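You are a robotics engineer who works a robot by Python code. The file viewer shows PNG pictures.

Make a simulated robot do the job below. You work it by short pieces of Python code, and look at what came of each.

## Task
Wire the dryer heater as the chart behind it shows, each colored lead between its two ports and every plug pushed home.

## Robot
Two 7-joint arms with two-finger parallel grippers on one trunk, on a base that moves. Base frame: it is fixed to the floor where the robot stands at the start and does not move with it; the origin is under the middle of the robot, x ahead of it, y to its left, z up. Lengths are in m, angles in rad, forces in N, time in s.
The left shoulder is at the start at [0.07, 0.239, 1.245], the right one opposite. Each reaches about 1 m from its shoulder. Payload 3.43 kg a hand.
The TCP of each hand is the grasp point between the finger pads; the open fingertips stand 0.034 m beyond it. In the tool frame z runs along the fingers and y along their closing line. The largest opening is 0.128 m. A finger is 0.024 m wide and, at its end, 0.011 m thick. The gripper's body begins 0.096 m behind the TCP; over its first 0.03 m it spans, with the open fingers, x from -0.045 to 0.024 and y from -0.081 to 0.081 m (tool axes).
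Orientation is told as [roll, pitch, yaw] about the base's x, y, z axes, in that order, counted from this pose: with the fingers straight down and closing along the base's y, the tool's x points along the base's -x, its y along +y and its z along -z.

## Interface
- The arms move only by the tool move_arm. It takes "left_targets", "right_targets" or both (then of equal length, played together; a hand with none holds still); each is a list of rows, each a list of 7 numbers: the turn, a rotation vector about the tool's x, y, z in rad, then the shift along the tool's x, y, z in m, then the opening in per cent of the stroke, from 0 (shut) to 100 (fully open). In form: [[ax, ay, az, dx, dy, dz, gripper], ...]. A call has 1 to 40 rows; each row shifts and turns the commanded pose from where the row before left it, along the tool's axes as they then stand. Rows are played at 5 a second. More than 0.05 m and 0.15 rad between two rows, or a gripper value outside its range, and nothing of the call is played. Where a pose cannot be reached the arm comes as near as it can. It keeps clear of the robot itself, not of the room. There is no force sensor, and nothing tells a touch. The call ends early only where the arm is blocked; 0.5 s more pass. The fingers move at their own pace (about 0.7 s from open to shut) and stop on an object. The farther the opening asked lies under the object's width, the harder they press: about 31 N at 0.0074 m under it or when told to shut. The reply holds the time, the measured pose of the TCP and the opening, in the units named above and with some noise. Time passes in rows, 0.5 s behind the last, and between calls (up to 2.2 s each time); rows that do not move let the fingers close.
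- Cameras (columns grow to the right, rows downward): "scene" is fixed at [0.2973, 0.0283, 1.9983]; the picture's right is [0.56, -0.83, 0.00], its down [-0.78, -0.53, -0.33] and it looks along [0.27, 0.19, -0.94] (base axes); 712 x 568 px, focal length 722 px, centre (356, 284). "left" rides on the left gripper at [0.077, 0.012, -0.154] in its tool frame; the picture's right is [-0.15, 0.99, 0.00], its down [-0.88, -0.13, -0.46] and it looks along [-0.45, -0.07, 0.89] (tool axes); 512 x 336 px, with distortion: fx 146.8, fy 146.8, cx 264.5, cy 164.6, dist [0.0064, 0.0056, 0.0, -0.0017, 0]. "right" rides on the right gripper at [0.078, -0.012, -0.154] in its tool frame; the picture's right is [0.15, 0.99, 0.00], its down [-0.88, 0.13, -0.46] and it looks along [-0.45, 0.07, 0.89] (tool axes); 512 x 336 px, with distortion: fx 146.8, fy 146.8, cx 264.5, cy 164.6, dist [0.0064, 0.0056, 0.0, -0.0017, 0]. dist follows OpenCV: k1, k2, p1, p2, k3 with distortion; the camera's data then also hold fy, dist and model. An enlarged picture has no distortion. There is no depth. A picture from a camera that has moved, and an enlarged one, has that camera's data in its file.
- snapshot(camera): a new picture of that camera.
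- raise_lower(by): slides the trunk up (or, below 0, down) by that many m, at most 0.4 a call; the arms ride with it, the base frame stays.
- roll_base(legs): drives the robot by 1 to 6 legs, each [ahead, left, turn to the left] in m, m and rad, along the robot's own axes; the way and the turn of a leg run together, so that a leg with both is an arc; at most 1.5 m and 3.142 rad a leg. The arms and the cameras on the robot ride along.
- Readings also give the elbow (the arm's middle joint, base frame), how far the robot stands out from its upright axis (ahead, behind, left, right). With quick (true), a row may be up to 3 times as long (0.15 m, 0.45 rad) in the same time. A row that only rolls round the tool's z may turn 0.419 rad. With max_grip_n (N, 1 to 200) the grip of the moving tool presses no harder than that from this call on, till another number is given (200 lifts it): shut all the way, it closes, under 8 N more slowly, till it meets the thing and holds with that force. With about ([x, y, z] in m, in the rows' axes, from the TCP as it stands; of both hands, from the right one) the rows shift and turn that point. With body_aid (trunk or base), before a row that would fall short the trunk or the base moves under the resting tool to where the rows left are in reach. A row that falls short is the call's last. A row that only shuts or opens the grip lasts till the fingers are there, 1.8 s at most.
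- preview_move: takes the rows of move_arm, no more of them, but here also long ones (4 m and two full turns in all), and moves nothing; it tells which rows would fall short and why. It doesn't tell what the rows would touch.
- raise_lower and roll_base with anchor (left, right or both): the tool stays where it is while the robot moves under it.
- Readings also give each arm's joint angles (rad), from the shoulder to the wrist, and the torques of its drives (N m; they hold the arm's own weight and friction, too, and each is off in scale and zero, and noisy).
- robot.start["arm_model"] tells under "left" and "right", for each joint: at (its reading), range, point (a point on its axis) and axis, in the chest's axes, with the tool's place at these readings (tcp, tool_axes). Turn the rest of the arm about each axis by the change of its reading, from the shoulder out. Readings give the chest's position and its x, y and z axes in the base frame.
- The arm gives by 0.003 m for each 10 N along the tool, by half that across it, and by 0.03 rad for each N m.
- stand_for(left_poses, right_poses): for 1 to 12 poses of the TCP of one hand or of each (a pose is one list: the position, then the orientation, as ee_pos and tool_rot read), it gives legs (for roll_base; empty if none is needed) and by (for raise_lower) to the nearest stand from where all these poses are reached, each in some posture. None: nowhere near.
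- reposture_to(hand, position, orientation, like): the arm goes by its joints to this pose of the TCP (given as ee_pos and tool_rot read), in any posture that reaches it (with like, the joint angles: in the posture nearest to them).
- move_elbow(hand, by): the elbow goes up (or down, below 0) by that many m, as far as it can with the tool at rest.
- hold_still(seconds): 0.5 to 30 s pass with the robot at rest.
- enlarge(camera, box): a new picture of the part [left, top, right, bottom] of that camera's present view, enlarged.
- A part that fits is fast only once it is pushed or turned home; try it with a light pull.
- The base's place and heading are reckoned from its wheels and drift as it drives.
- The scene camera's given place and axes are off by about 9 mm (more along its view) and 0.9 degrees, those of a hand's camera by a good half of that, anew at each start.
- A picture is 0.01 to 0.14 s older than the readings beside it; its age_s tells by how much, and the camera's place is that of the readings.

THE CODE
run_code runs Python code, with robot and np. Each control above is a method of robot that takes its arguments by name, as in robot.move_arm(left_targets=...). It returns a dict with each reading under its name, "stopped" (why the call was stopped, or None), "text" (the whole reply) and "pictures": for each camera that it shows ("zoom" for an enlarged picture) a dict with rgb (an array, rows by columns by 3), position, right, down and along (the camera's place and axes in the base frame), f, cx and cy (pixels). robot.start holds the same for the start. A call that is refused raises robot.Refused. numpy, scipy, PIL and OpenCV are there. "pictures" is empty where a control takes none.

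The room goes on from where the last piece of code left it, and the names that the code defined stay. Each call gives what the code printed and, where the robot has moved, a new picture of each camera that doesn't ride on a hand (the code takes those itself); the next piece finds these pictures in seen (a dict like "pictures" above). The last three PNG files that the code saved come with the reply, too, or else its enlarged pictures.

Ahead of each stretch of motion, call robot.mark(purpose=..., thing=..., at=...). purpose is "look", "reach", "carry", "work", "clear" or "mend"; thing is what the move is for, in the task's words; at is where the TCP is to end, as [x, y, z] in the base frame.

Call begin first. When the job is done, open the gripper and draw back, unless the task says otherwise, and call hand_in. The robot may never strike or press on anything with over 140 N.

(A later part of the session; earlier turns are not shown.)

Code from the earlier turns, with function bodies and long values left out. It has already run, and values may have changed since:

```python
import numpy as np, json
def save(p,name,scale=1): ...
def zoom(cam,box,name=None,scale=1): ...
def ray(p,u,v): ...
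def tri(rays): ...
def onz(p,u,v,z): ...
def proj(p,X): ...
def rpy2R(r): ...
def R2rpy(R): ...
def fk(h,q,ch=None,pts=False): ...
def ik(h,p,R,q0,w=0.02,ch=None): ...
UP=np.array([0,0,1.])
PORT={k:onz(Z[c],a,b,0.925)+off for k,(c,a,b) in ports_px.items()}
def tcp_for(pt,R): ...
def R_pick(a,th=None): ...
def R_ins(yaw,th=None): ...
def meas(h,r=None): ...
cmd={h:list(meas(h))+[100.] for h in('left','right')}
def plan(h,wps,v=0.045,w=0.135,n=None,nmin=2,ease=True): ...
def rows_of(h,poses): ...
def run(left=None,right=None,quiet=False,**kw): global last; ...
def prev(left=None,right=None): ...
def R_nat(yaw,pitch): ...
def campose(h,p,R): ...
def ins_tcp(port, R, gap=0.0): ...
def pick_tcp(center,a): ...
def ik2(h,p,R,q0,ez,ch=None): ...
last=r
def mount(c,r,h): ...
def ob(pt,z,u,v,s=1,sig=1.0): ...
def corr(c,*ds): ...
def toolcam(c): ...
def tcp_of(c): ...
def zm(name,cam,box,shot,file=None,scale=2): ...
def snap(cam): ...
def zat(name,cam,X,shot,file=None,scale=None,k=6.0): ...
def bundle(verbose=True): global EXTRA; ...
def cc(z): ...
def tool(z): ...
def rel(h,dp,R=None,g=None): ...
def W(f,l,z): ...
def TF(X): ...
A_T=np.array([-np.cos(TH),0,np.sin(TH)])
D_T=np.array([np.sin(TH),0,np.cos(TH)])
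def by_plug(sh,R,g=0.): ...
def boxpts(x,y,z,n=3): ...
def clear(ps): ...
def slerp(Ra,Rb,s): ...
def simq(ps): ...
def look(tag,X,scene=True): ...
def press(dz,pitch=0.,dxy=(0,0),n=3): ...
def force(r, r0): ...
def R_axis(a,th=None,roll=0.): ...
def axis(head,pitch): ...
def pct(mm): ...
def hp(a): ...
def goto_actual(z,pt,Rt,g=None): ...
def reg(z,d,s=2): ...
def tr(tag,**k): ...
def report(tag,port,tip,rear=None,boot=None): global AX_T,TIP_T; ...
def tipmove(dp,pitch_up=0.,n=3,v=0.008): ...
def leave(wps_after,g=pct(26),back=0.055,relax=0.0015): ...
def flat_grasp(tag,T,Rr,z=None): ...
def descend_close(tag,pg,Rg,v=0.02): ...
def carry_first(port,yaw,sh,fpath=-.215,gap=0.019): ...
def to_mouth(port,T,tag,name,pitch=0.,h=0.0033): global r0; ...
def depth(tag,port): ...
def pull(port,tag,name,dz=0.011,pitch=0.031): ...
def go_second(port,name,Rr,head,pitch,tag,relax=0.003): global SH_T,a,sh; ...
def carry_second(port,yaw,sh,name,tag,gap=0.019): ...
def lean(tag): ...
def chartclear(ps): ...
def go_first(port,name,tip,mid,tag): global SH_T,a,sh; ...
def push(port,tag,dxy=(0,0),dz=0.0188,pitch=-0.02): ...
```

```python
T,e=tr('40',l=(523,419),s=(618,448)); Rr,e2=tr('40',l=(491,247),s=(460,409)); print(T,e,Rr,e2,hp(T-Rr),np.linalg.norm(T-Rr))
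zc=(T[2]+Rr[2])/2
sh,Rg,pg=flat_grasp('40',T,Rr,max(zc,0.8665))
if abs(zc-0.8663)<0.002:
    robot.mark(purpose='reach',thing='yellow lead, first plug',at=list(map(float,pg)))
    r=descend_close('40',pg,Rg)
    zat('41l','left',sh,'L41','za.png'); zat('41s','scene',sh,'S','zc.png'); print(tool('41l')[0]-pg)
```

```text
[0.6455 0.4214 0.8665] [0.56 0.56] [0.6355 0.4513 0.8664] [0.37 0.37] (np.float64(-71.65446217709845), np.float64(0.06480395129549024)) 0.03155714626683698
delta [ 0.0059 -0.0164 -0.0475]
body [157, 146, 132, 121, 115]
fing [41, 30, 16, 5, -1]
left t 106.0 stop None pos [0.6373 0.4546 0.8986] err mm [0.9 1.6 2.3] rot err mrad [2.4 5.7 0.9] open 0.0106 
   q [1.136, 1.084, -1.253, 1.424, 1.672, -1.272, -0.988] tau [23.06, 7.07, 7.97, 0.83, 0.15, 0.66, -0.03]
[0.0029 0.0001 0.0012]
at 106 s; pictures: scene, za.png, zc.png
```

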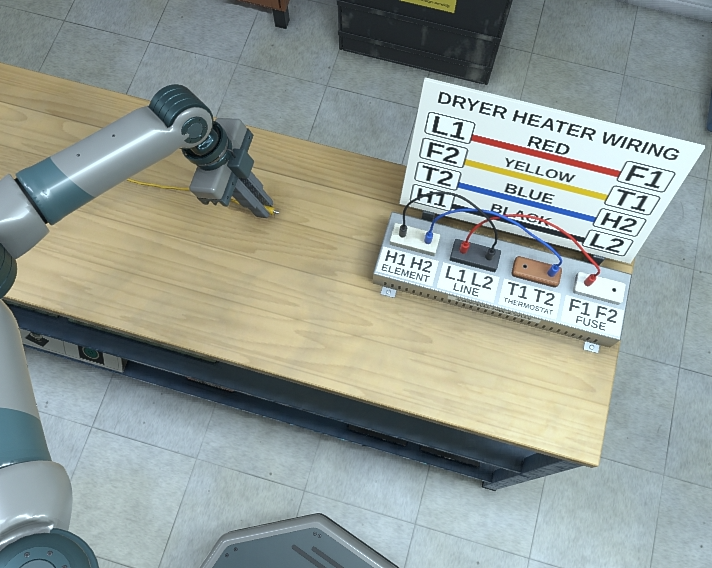

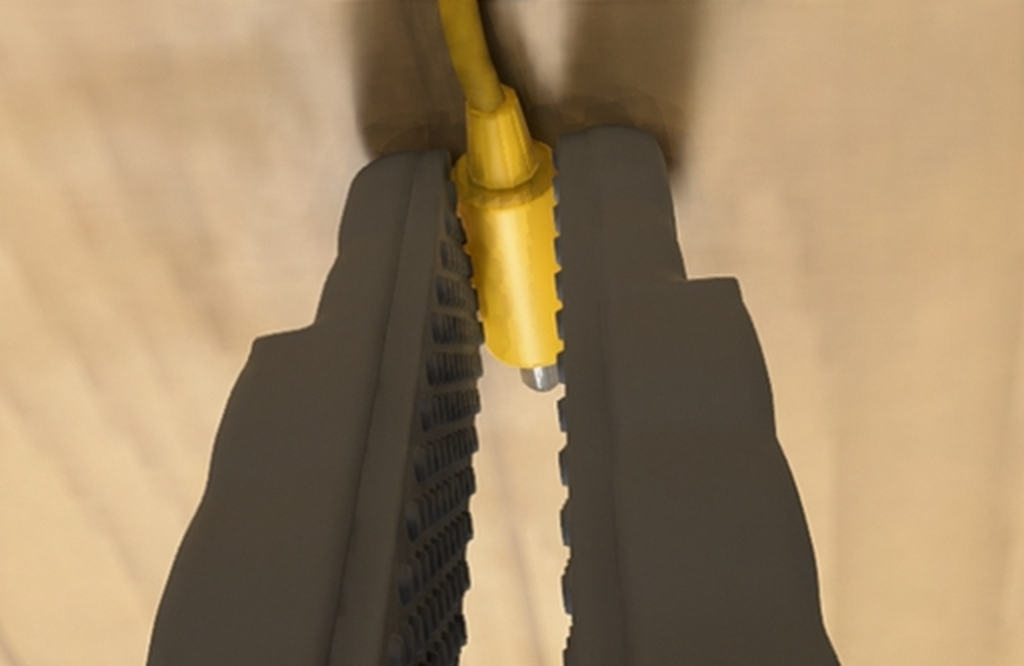

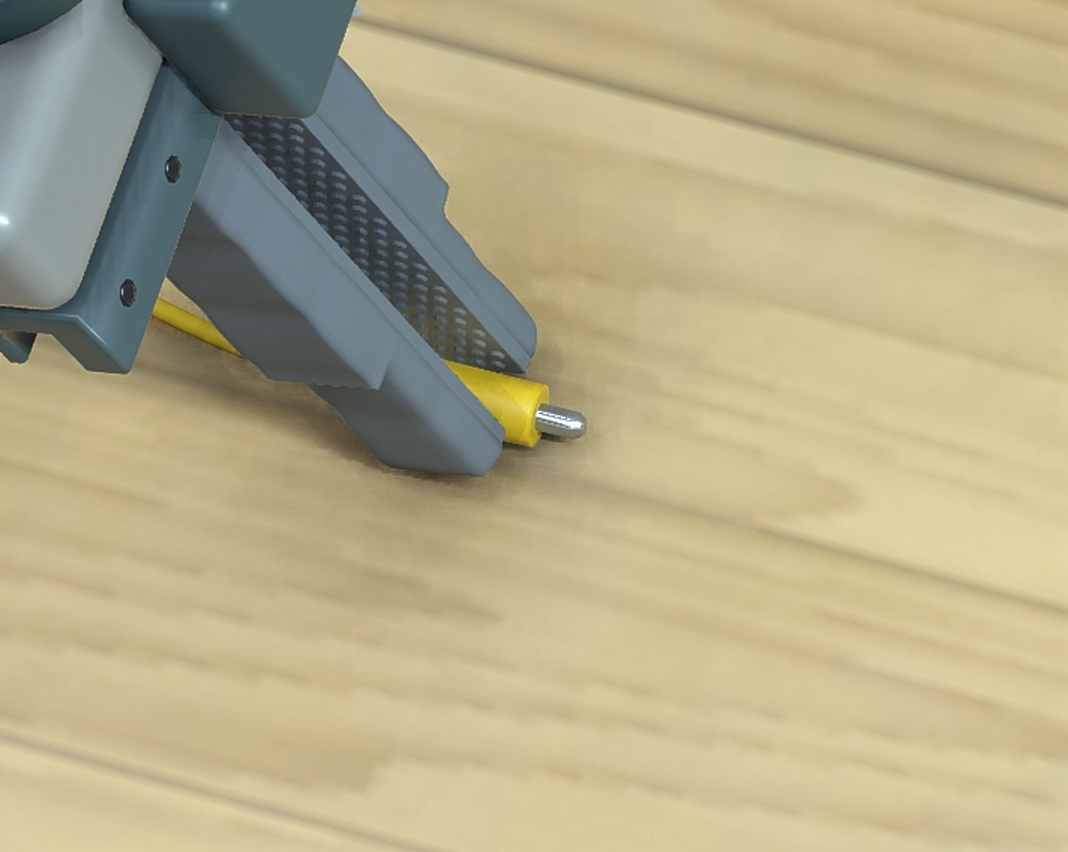

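```python
Ri=R_ins(np.radians(6)); Rc=cmd['left'][1]; tf=TF(sh); lp=0.; zp=PORT['F2'][2]; print(tf)
wps=[by_plug(W(tf[0]-.015,tf[1]-.006,.895),slerp(Rc,Ri,.04)),by_plug(W(-.13,.515,.915),slerp(Rc,Ri,.17)),by_plug(W(-.21,.39,.925),slerp(Rc,Ri,.36)),by_plug(W(-.215,.2,.94),slerp(Rc,Ri,.62)),
     by_plug(W(-.185,.035,.955),slerp(Rc,Ri,.88)),by_plug(W(-.06,0,.96),Ri),by_plug(W(0,0,zp+.019),Ri)]
ps=plan('left',wps,v=0.04,w=0.125); print(len(ps)); clear(ps); chartclear(ps); simq(ps)
t=robot.preview_move(left_targets=rows_of('left',ps))['text']; print(t)
if 'every row' in t:
    robot.mark(purpose='carry',thing='yellow lead, first plug to F2',at=list(map(float,ps[-1][0])))
    r=run(left=ps); look('42',PORT['F2']+UP*0.015)
```

```text
[0.0034 0.5677 0.8665]
25
body [129, 148, 154, 158, 160, 162, 163, 160, 156, 152, 149, 145, 142, 139, 137, 135, 133, 129, 123, 119, 116, 113, 110, 103, 98]
fing [13, 33, 41, 45, 49, 54, 57, 58, 60, 63, 65, 68, 71, 75, 78, 82, 86, 90, 94, 97, 99, 51, 52, 26, 21]
chart [212, 208, 211, 219, 227, 231, 237, 242, 248, 253, 259, 262, 263, 263, 265, 268, 270, 268, 257, 227, 189, 152, 114, 80, 64]
q end [ 1.59 -0.19 -2.2   1.3   0.48 -1.34 -1.01] 0.0 elbow [0.4871 0.1321 1.2391]
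every row is in reach
left t 111.9 stop None pos [ 0.7822 -0.1172  0.9752] err mm [0.2 0.5 2. ] rot err mrad [ 5.6  3.3 -4.2] open 0.0106 
   q [1.536, -0.143, -2.1, 1.326, 0.398, -1.389, -1.087] tau [30.71, -1.04, 6.12, -2.24, -1.03, -0.29, -0.07]
tool [ 0.7805 -0.1181  0.9731] vs cmd [-1.5 -0.4 -0.1] [ 5.5  3.4 -4.1]
at 112 s; pictures: scene, za.png, zb.png, zc.png
```

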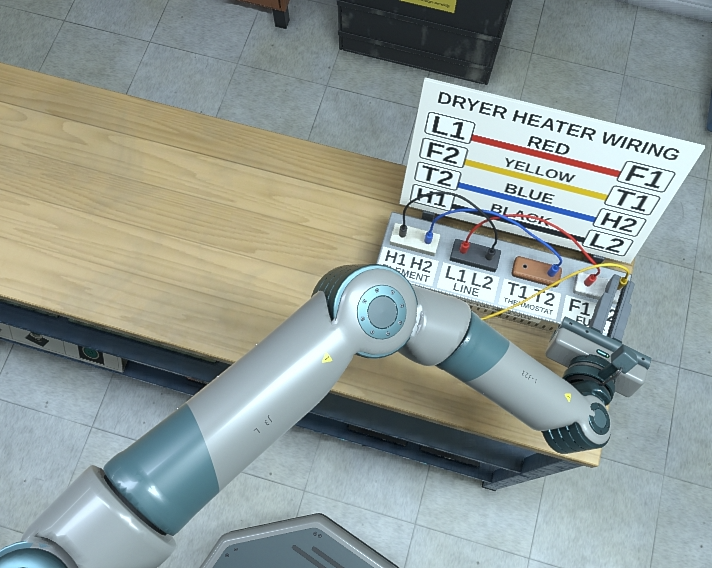

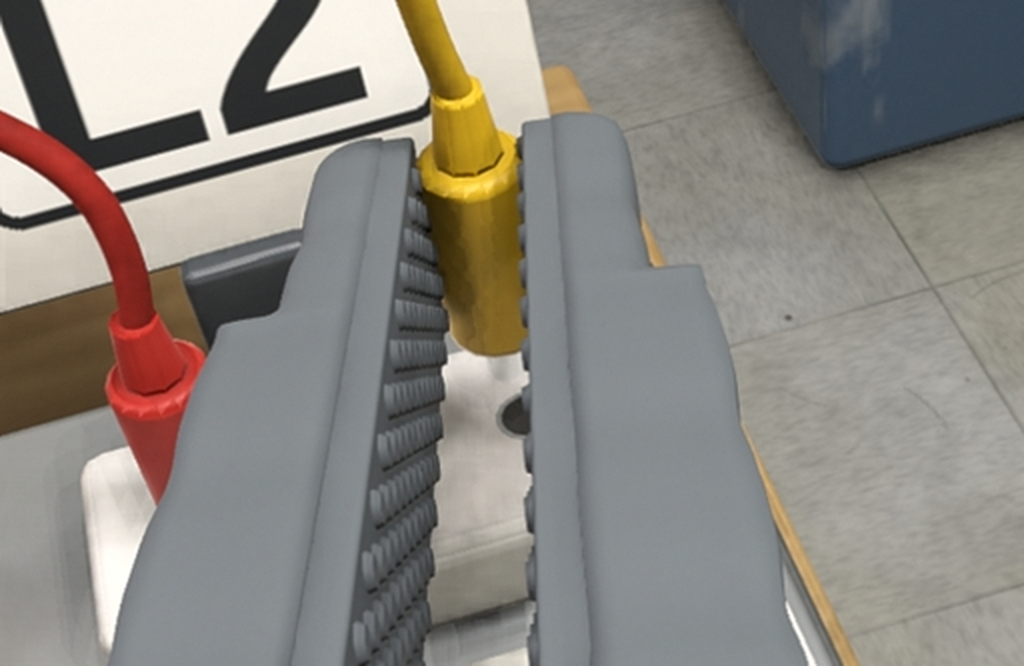

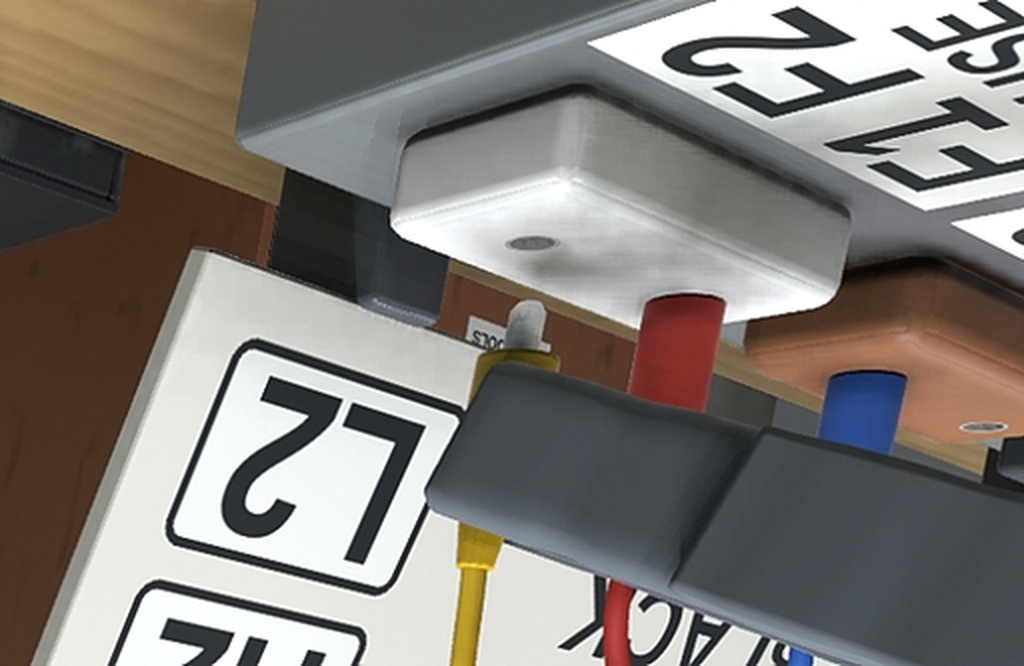

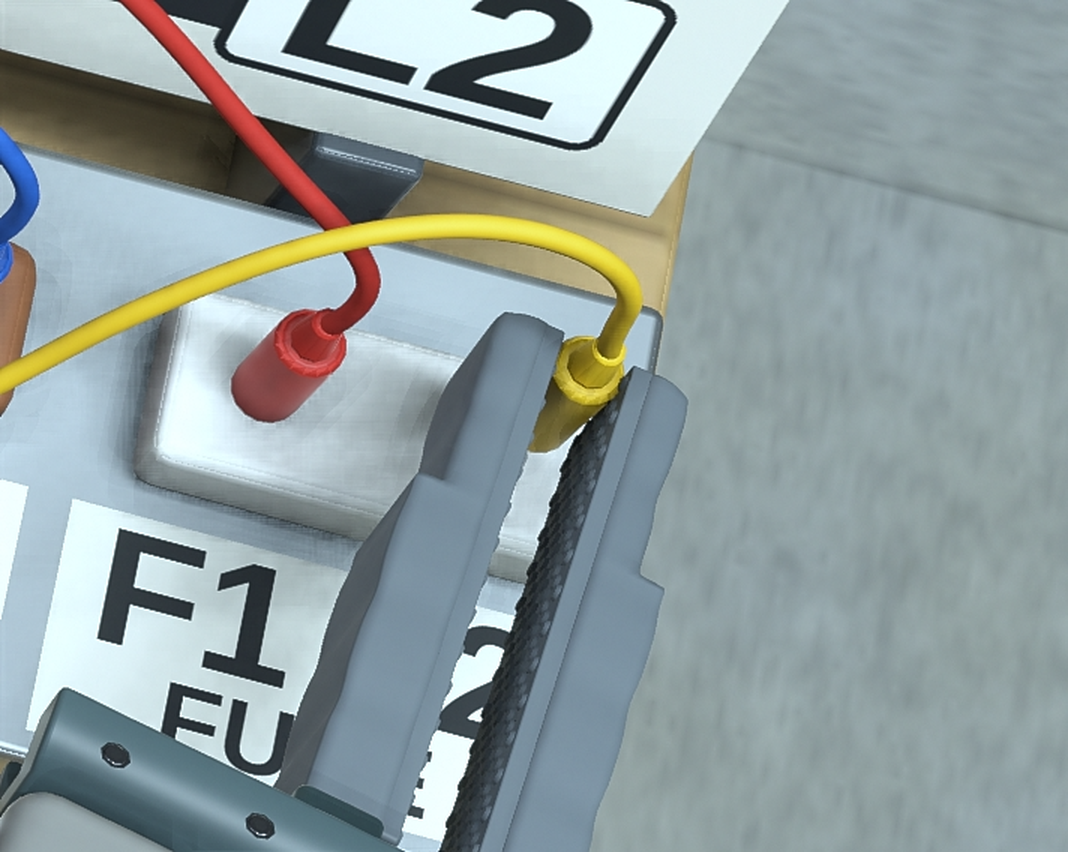

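```python
reg('42l',dict(F2=(525,414)))
reg('42r',dict(F2=(532,243),T1=(983,427),Fbr=(587,42)))
T=report('42','F2',dict(l=(508,361),r=(528,317)),dict(l=(468,166),s=(589,371)),dict(l=(457,91),r=(475,565)))
ln=lean('42')
if np.linalg.norm((T-PORT['F2'])[:2])<0.004 and abs(ln)<0.08: to_mouth('F2',T+[0.0002,0,0],'43','yellow',-0.5*ln)
```

```text
42l reg [-0.2 -0.1  0.   0.3 -0.3  0. ] res [-0. -0.]
42r reg [-0.1  0.1  0.2 -0.3 -0.1 -0.3] res [ 0.1 -0.4  0.1 -0.1 -0.2  0.4]
tip-port mm [-1.5  0.5 12.1] [0.19 0.19] tool [-20.8   0.1  40.5]
rear [-0.1  0.7 42.8] [0.27 0.27] len 30.7 tool [ 8.5 -0.1 31.2]
boot [-0.3  0.5 53.2] [0. 0.] len 41.2 tool [18.2  0.  27.4]
axis in base [-0.035   0.0025 -0.9994] angle in tool 18.161531650797823
lean fwd -0.03453822226935406
move [ 1.2712 -0.5067 -8.751 ]
left t 113.0 stop None pos [ 0.784  -0.1181  0.9656] err mm [1.3 0.2 1.7] rot err mrad [9.7 1.9 0.2] open 0.0106 
   q [1.515, -0.152, -2.115, 1.302, 0.37, -1.388, -1.075] tau [30.02, -2.77, 5.59, -2.32, -1.12, -0.08, -0.02]
tool [ 0.7829 -0.1169  0.9636] vs cmd [ 0.2  1.4 -0.4] [10.1  1.1 -4.8]
tip vs port [1.4 1.6 3. ] axis [-0.0158  0.0086 -0.9998]
at 113 s; pictures: scene, za.png, zb.png
```

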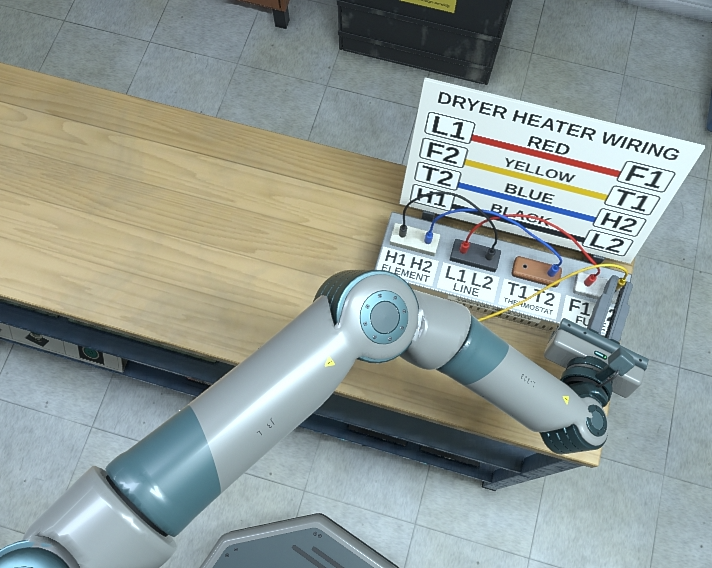

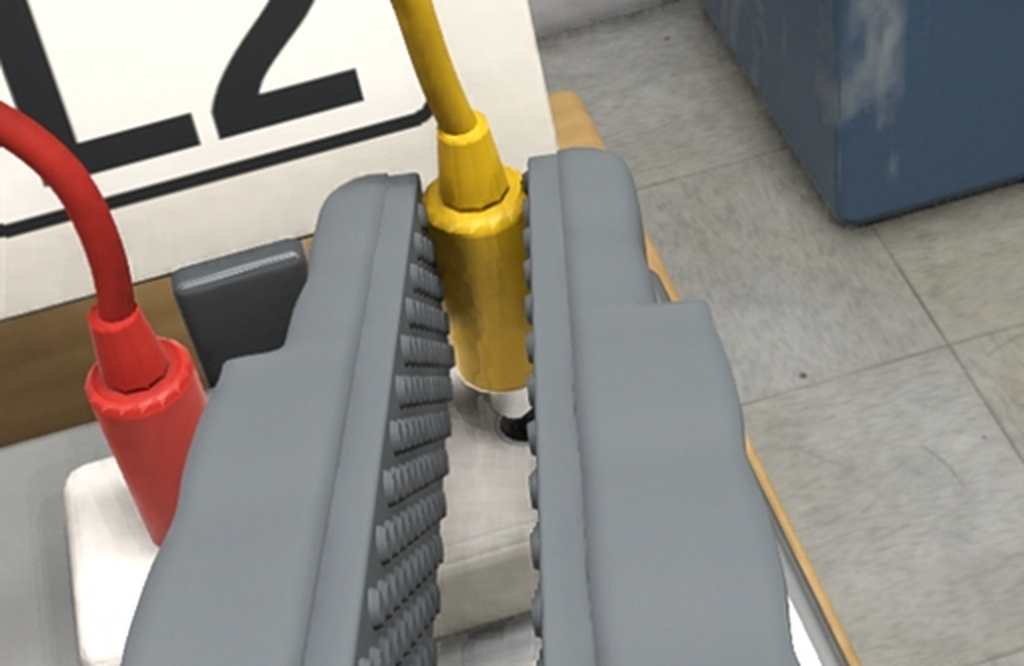

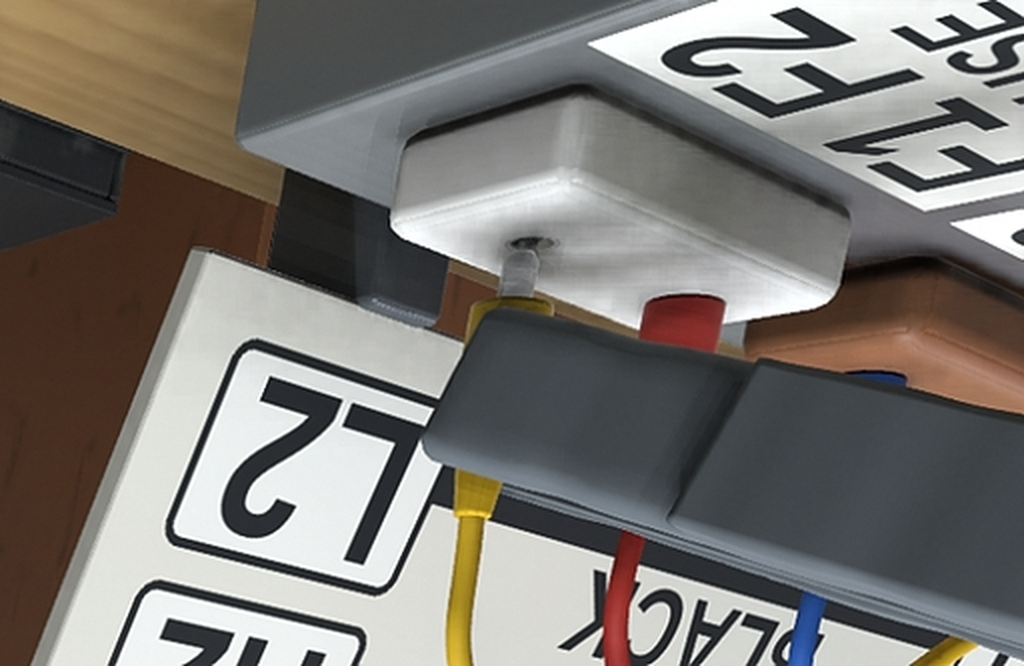

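```python
reg('43l',dict(F2=(522,424)))
reg('43r',dict(F2=(532,243),Fbr=(587,42)))
T=report('43','F2',dict(l=(513,398),r=(521,265)),None,dict(l=(463,127),r=(472,513)))
d=PORT['F2']-T
if np.linalg.norm(d[:2])<0.003: push('F2','44',(d[0]*.85,d[1]*.85),0.0193,-0.014)
```

```text
43l reg [ 0.6 -0.4 -0.   0.9  1.2 -0. ] res [ 0.2 -0.1]
43r reg [-0.1  0.1  0.2 -0.3 -0.3 -0.1] res [ 0.2 -0.4 -0.2  0.4]
tip-port mm [1.4 0.8 3.3] [0.02 0.02] tool [-20.9   0.   40. ]
boot [ 1.7  0.4 44.6] [0.09 0.09] len 41.3 tool [18.2  0.1 26.9]
axis in base [-0.0089  0.0083 -0.9999] angle in tool 18.513067058274572
left t 114.6 stop None pos [ 0.7822 -0.1194  0.954 ] err mm [ 0.2 -0.5  8.9] rot err mrad [  9.  -24.2   5.8] open 0.0106 
   q [1.485, -0.166, -2.124, 1.267, 0.346, -1.388, -1.065] tau [18.73, -3.12, 2.69, 0.14, 1.83, 2.31, -0.07]
force [  2.063   -1.9822 -15.7654]
tool [ 0.7822 -0.1178  0.9536] vs cmd [0.2 1.1 8.5] [ 10.  -28.2   2.9]
tip vs port [ 0.6  1.  -6.5] axis [ 0.0057  0.0076 -1.    ]
at 115 s; pictures: scene, za.png, zb.png
```

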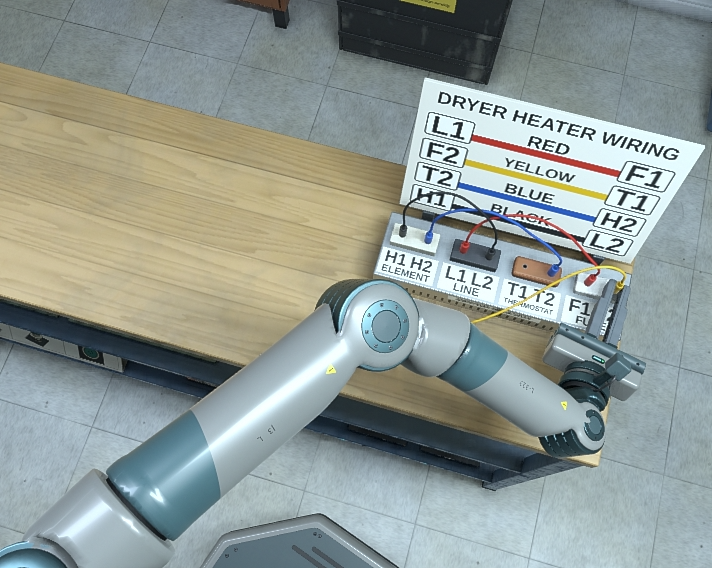

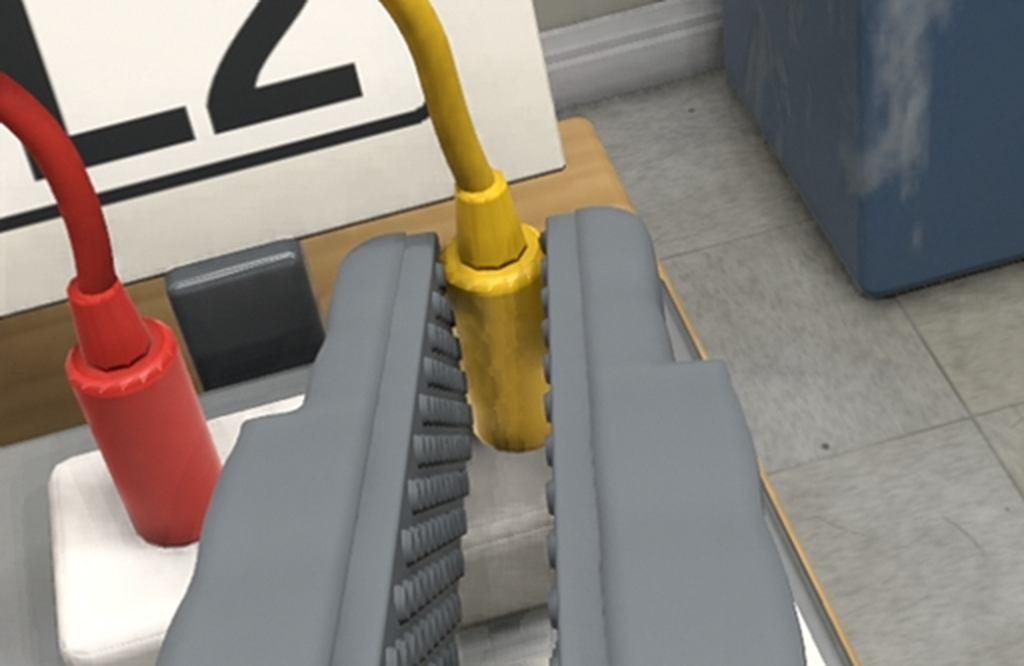

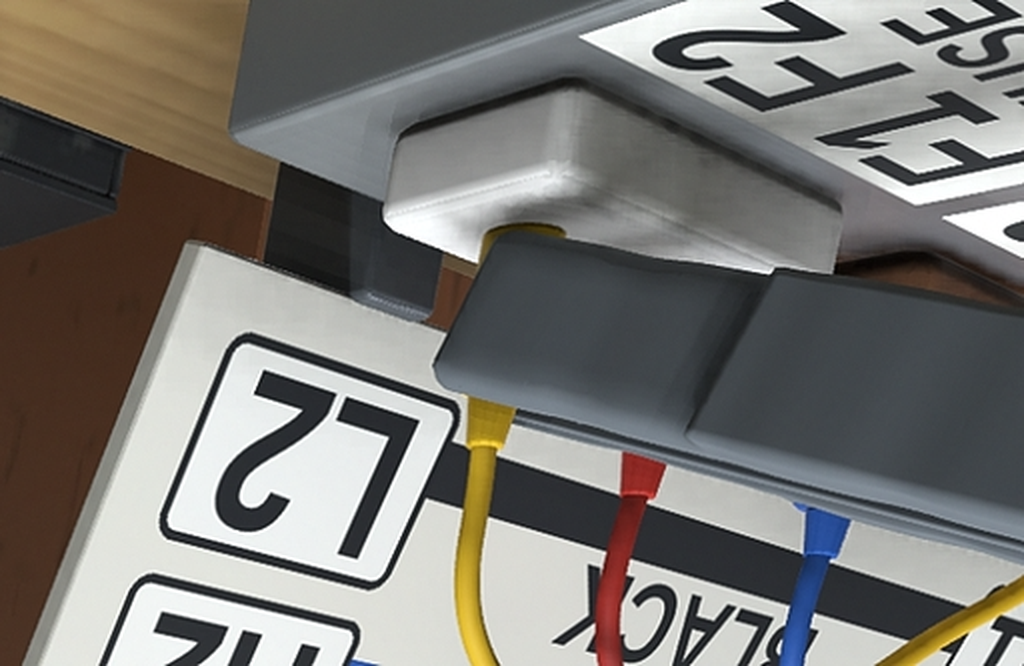

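```python
pull('F2','45','yellow',0.0115,0.032)
zm('45t','right',[427,62,512,118],'R45','zc.png',2)
```

```text
left t 115.4 stop None pos [ 0.7822 -0.1194  0.9538] err mm [ 1.2 -0.4 -1.8] rot err mrad [4.2 4.4 3.1] open 0.0106 
   q [1.489, -0.164, -2.124, 1.279, 0.342, -1.398, -1.059] tau [30.12, -3.8, 6.55, -1.22, -0.99, 0.37, -0.12]
force [-1.1974 -1.2904 -0.0304]
tool [ 0.7822 -0.1177  0.9533] vs cmd [ 1.2  1.3 -2.2] [5.7 2.  3.8]
tip vs port [ 0.7  1.1 -6.7] axis [ 0.0073  0.0067 -1.    ]
at 115 s; pictures: scene, za.png, zb.png, zc.png
```

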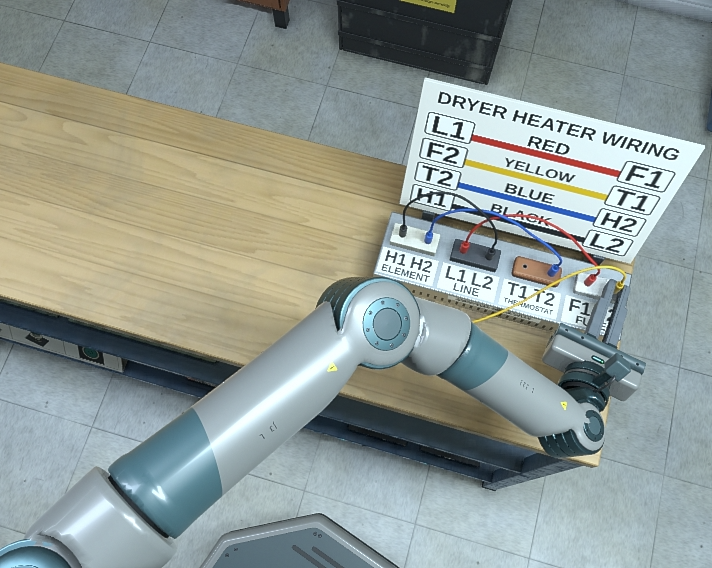

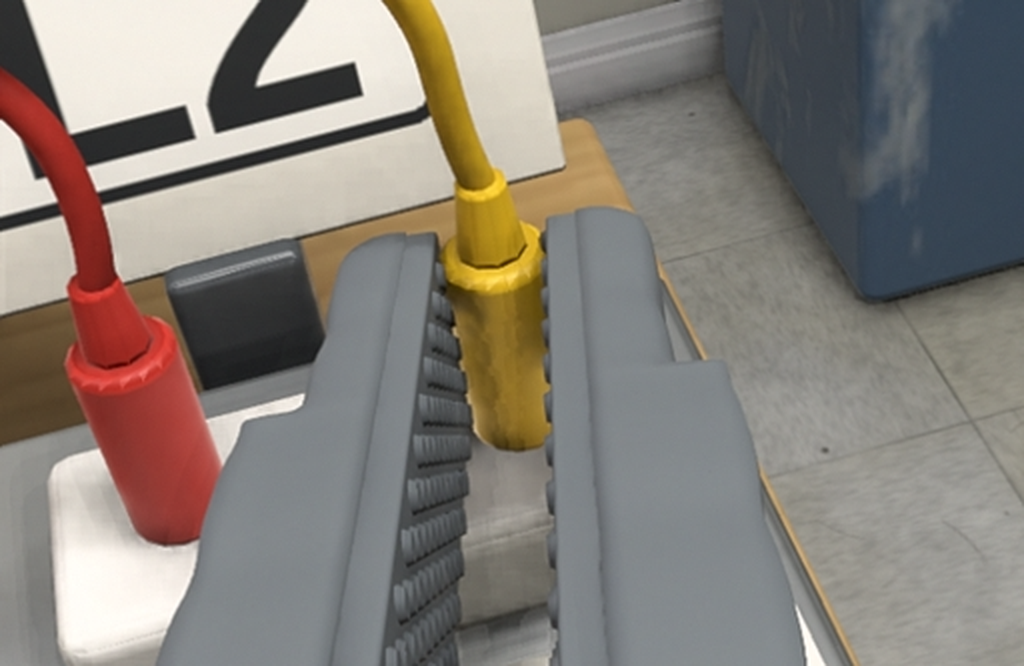

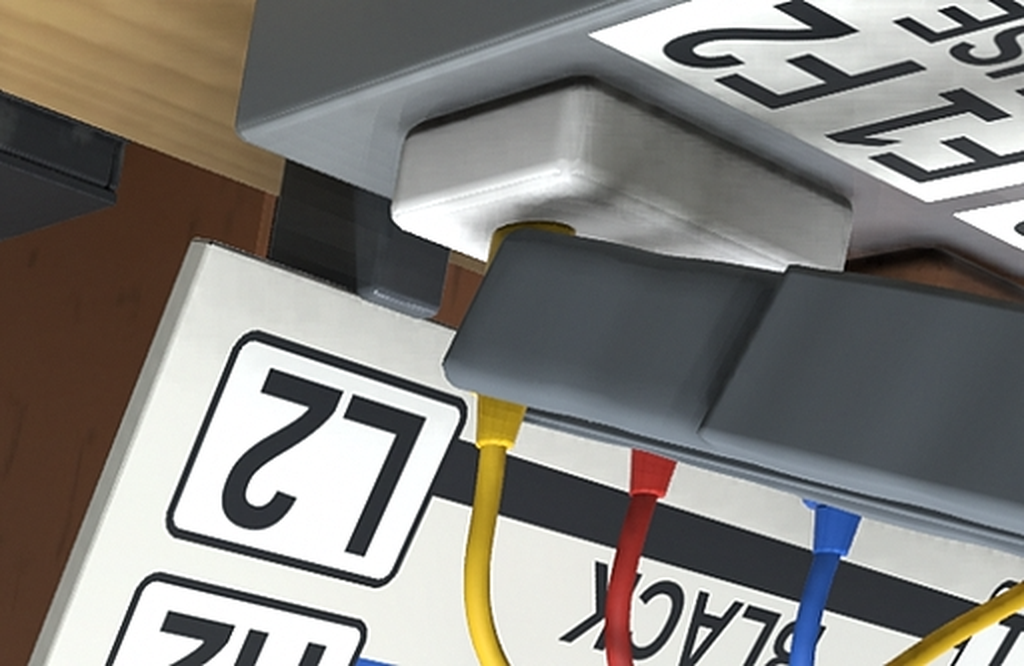

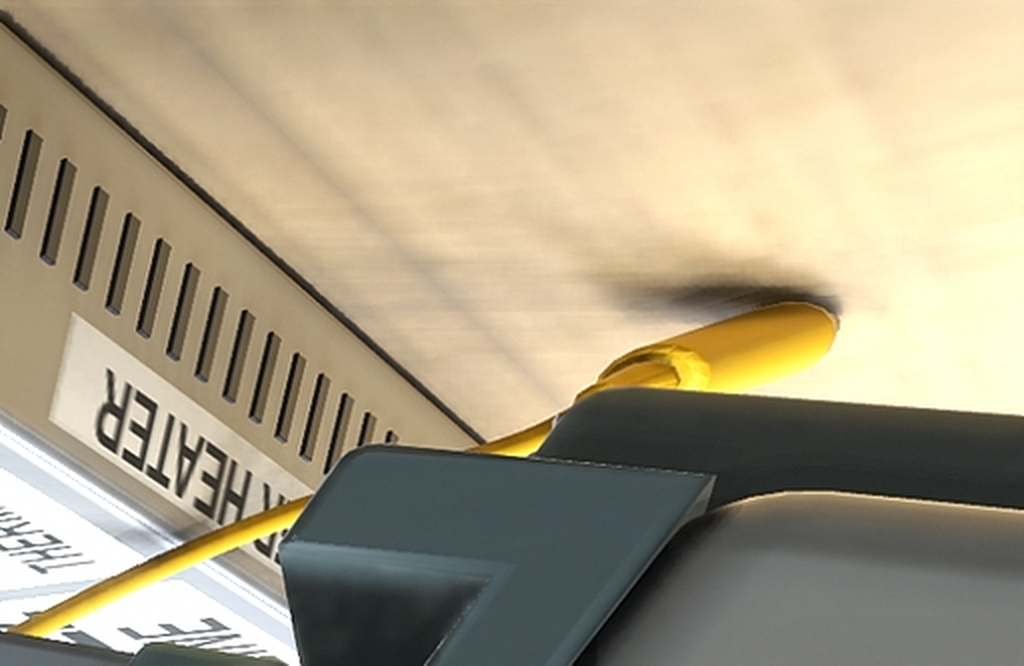

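```python
pull('F2','46','yellow',0.002,0.005)
c=cc('45t')
S_=onz(c,783/2,335/2,0.865); o,d=ray(c,655/2,381/2); b=(S_-o)@d; h2=0.025**2-np.linalg.norm(S_-o-b*d)**2
Rr=o+d*(b-np.sqrt(max(h2,0))); print(TF(S_),TF(Rr),hp(S_-Rr))
for hd in(125,130,135):
    a=axis(hd,-25); Rg=R_axis(a); pg=S_-Rg@(A_T*0.027+D_T*0.029)
    print(hd,ik2('left',pg,Rg,np.array([1.7,0.4,-2,1.7,1.6,-1.1,-2.7]),1.29))
```

```text
left t 116.5 stop None pos [ 0.7818 -0.1193  0.9557] err mm [ 1.  -0.3 -1.7] rot err mrad [ 5.7 15.6 -0.3] open 0.0106 
   q [1.494, -0.159, -2.121, 1.292, 0.347, -1.396, -1.065] tau [37.58, -4.19, 8.43, -2.95, -3.33, -0.79, -0.01]
force [-0.4368 -1.7463  9.8032]
tool [ 0.7809 -0.12    0.9557] vs cmd [ 0.1 -1.  -1.7] [ 6.5 14.4 -2.4]
tip vs port [-0.8 -1.3 -4.6] axis [-0.0002  0.008  -1.    ]
[-0.1116  0.2284  0.865 ] [-0.1044  0.2073  0.8763] (np.float64(126.61200202847893), np.float64(-26.98638214504032))
125 (array([ 1.7176,  0.3012, -2.1081,  1.5514,  1.7182, -1.0006, -2.9207]), np.float64(8.123734939902117e-06))
130 (array([ 1.7176,  0.3009, -2.1077,  1.5531,  1.7083, -1.0027, -2.8267]), np.float64(6.493661694845473e-06))
135 (array([ 1.7175,  0.3005, -2.1073,  1.5547,  1.6989, -1.0055, -2.7329]), np.float64(5.024219595360927e-06))
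at 116 s; pictures: scene, za.png, zb.png
```

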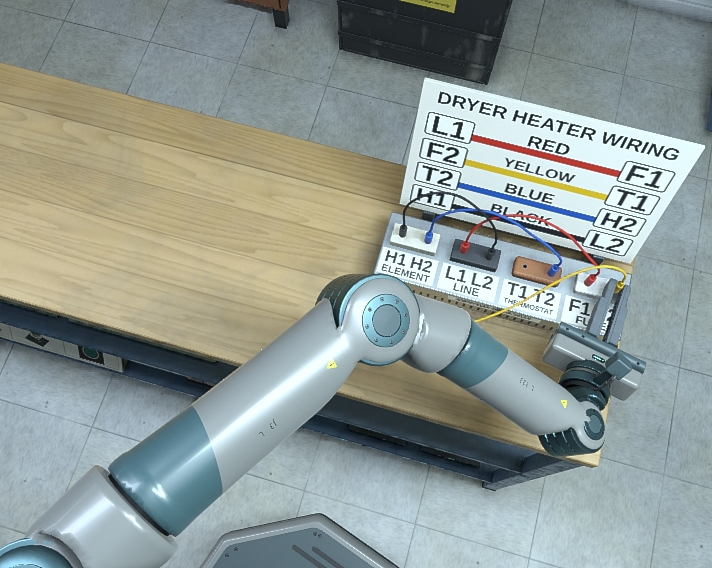

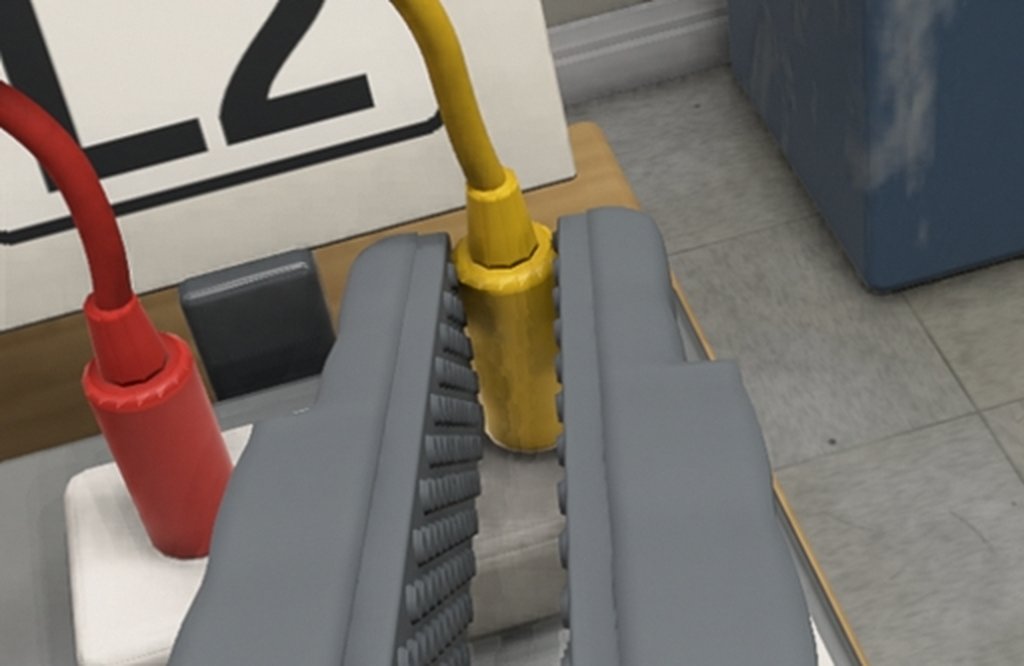

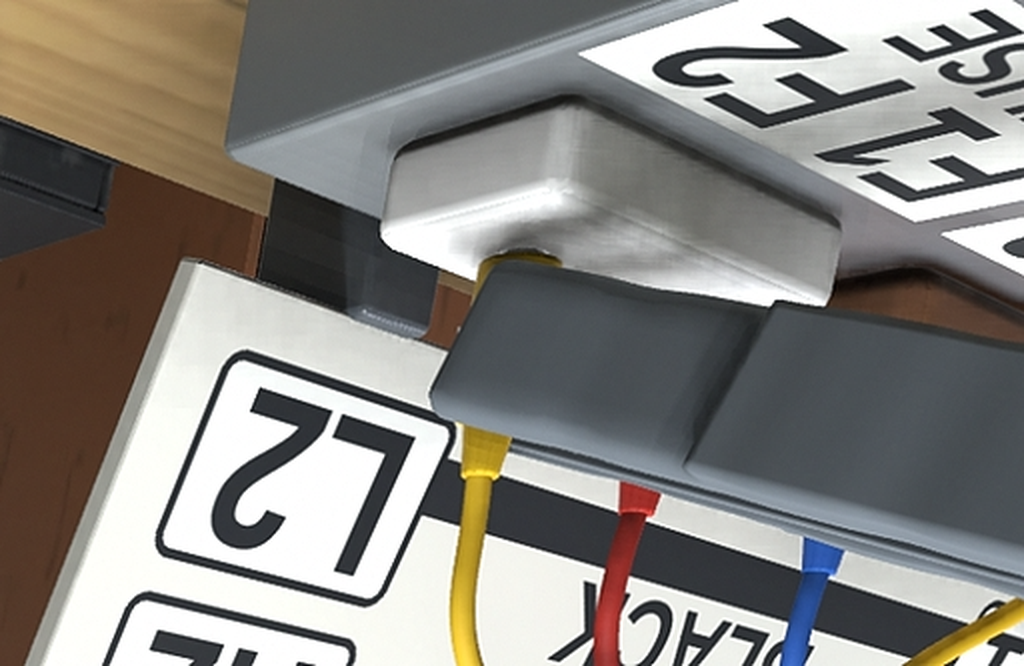

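```python
w=tipmove([0,0,0.008],-0.018)
robot.mark(purpose='mend',thing='lift the yellow plug clear of F2 and press it home again',at=list(map(float,w[0])))
run(left=plan('left',[w],n=3)); r0=last
look('47',PORT['F2']+UP*0.015,scene=False); depth('47','F2')
```

```text
left t 117.6 stop None pos [ 0.7823 -0.1177  0.9661] err mm [0.9 1.3 0.1] rot err mrad [ 6.7 -3.4 -2.2] open 0.0106 
   q [1.51, -0.154, -2.11, 1.306, 0.358, -1.403, -1.075] tau [30.25, -1.65, 6.19, -1.68, -1.02, -0.24, -0.17]
tool [ 0.7816 -0.1189  0.9652] vs cmd [ 0.2  0.1 -0.8] [ 8.5 -1.7 -2.5]
tip vs port [-0.2 -0.2  4.8] axis [-0.002   0.0082 -1.    ]
at 118 s; pictures: scene, za.png, zb.png
```

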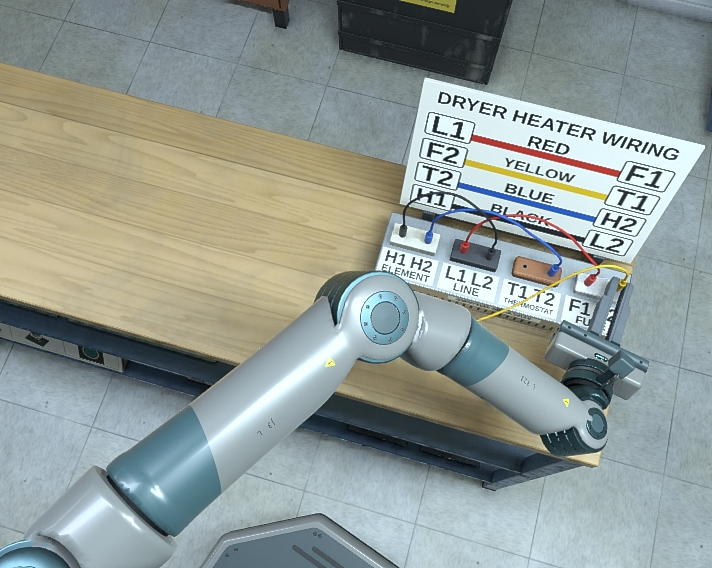

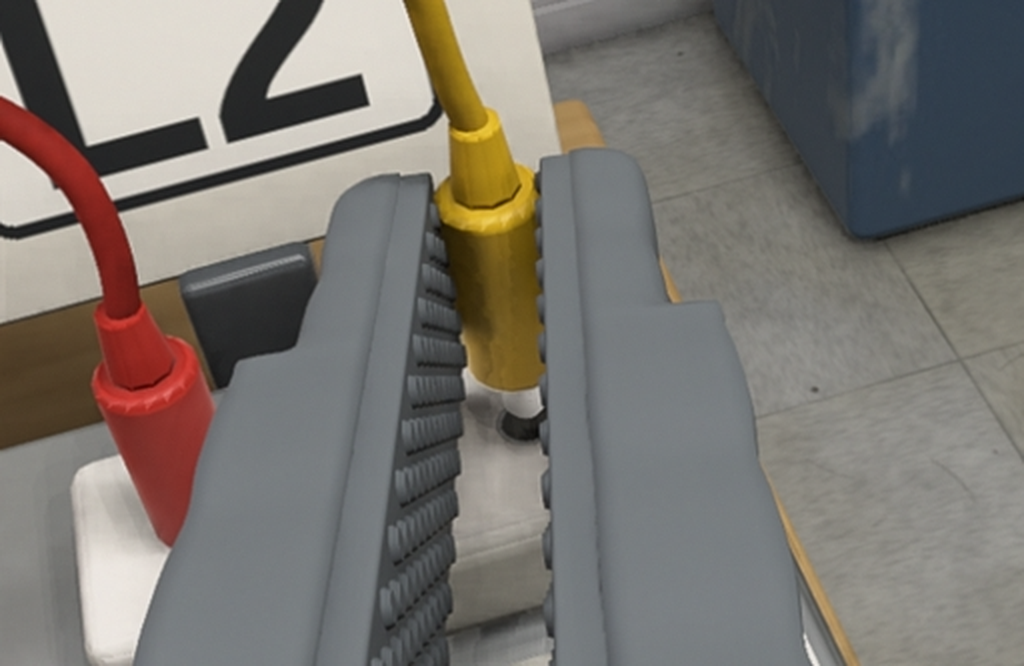

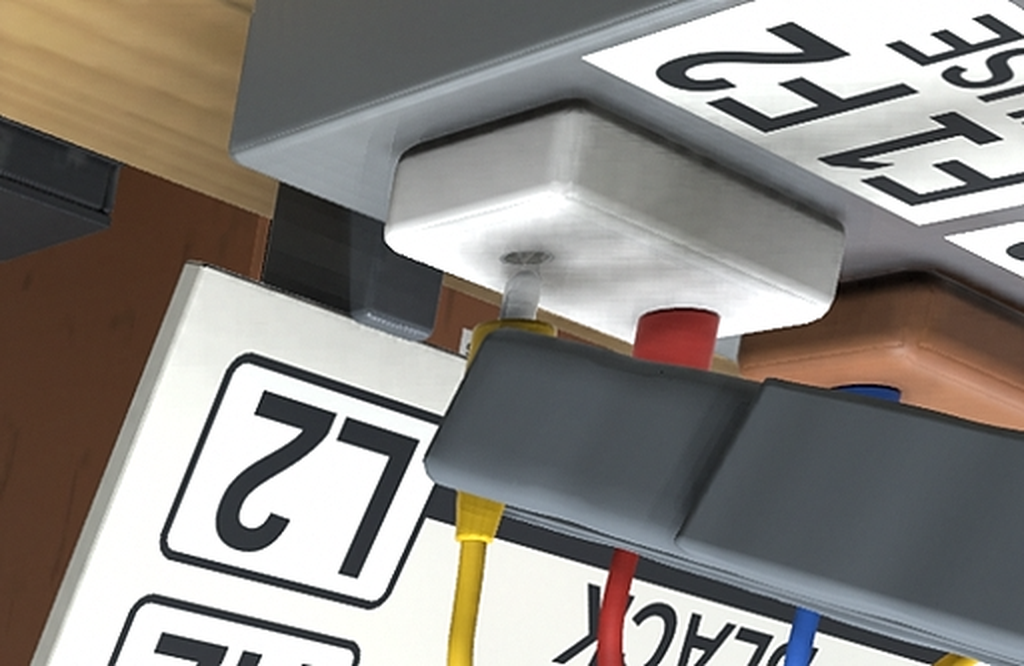

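```python
robot.mark(purpose='work',thing='push the yellow plug into F2',at=list(map(float,cmd['left'][0]-UP*0.0115)))
w2=tipmove([0,0,-0.0212],-0.026)
run(left=plan('left',[w2],v=0.005)); print('force',force(last,r0))
look('48',PORT['F2']+UP*0.015,scene=False); depth('48','F2')
```

```text
left t 119.1 stop None pos [ 0.7824 -0.1188  0.9535] err mm [0.1 0.1 7.9] rot err mrad [  6.8 -27.4   6.2] open 0.0106 
   q [1.482, -0.162, -2.114, 1.267, 0.344, -1.386, -1.072] tau [18.94, -2.57, 2.24, -0.47, 1.62, 2.22, -0.06]
force [  4.487   -2.8583 -16.3622]
tool [ 0.7828 -0.12    0.9534] vs cmd [ 0.5 -1.1  7.8] [  7.1 -27.    4.4]
tip vs port [ 0.9 -1.2 -7. ] axis [-0.0025  0.0039 -1.    ]
at 119 s; pictures: scene, za.png, zb.png
```

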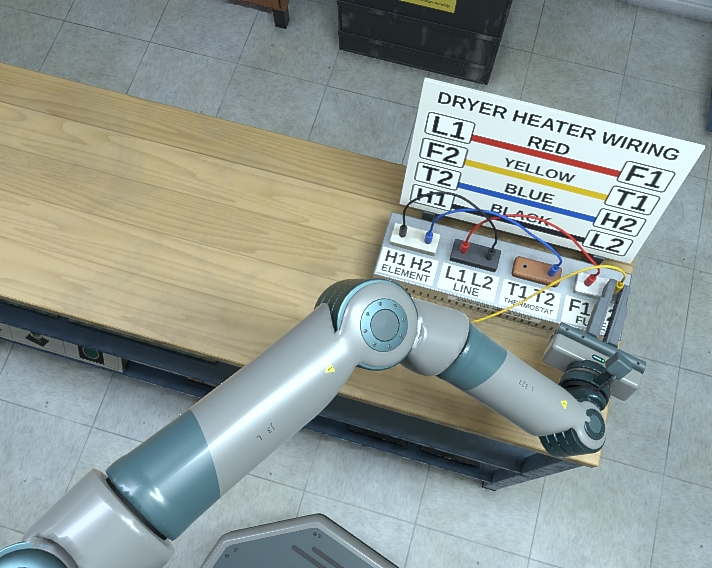

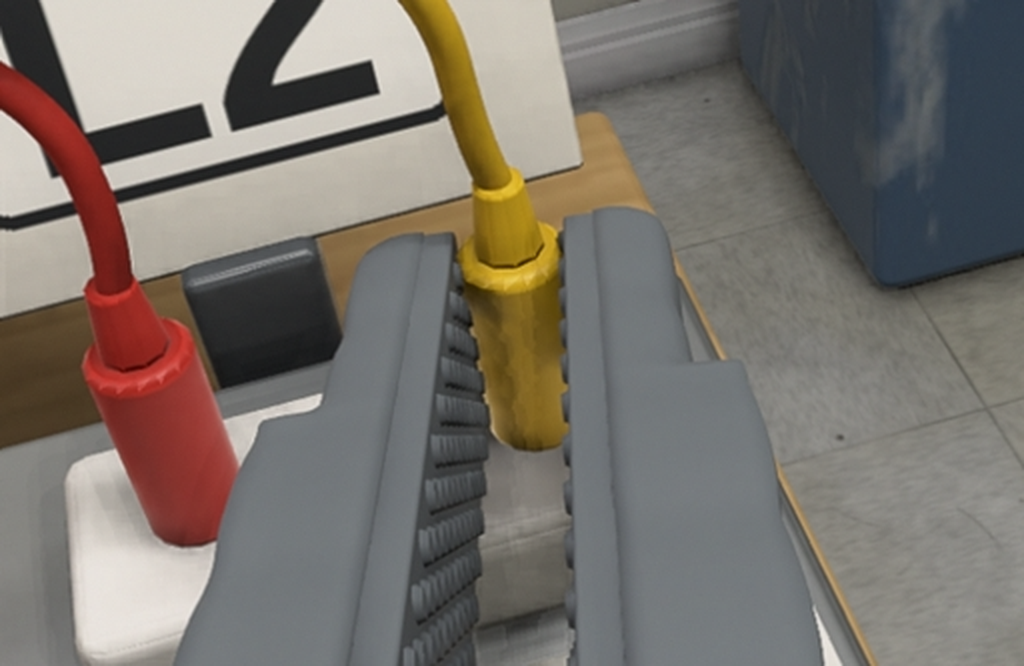

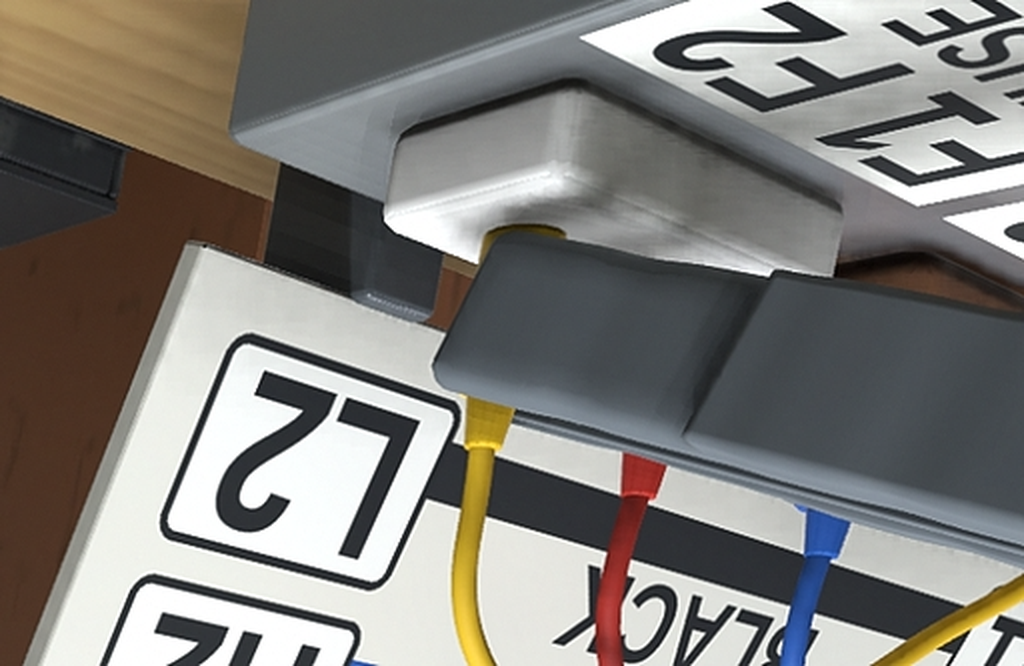

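```python
pull('F2','49','yellow',0.0106,0.032)
```

```text
left t 120.1 stop None pos [ 0.7824 -0.1187  0.9535] err mm [ 1.2  0.3 -1.7] rot err mrad [ 3.4  7.4 -1.8] open 0.0106 
   q [1.489, -0.155, -2.112, 1.29, 0.344, -1.393, -1.072] tau [31.18, -2.98, 6.66, -1.87, -1.48, -0.4, -0.06]
force [-1.2179 -0.6193  2.1445]
tool [ 0.782  -0.1192  0.9526] vs cmd [ 0.8 -0.2 -2.6] [ 4.4  8.9 -1.4]
tip vs port [ 0.1 -0.6 -7.9] axis [-0.0066  0.0046 -1.    ]
at 120 s; pictures: scene, za.png, zb.png
```

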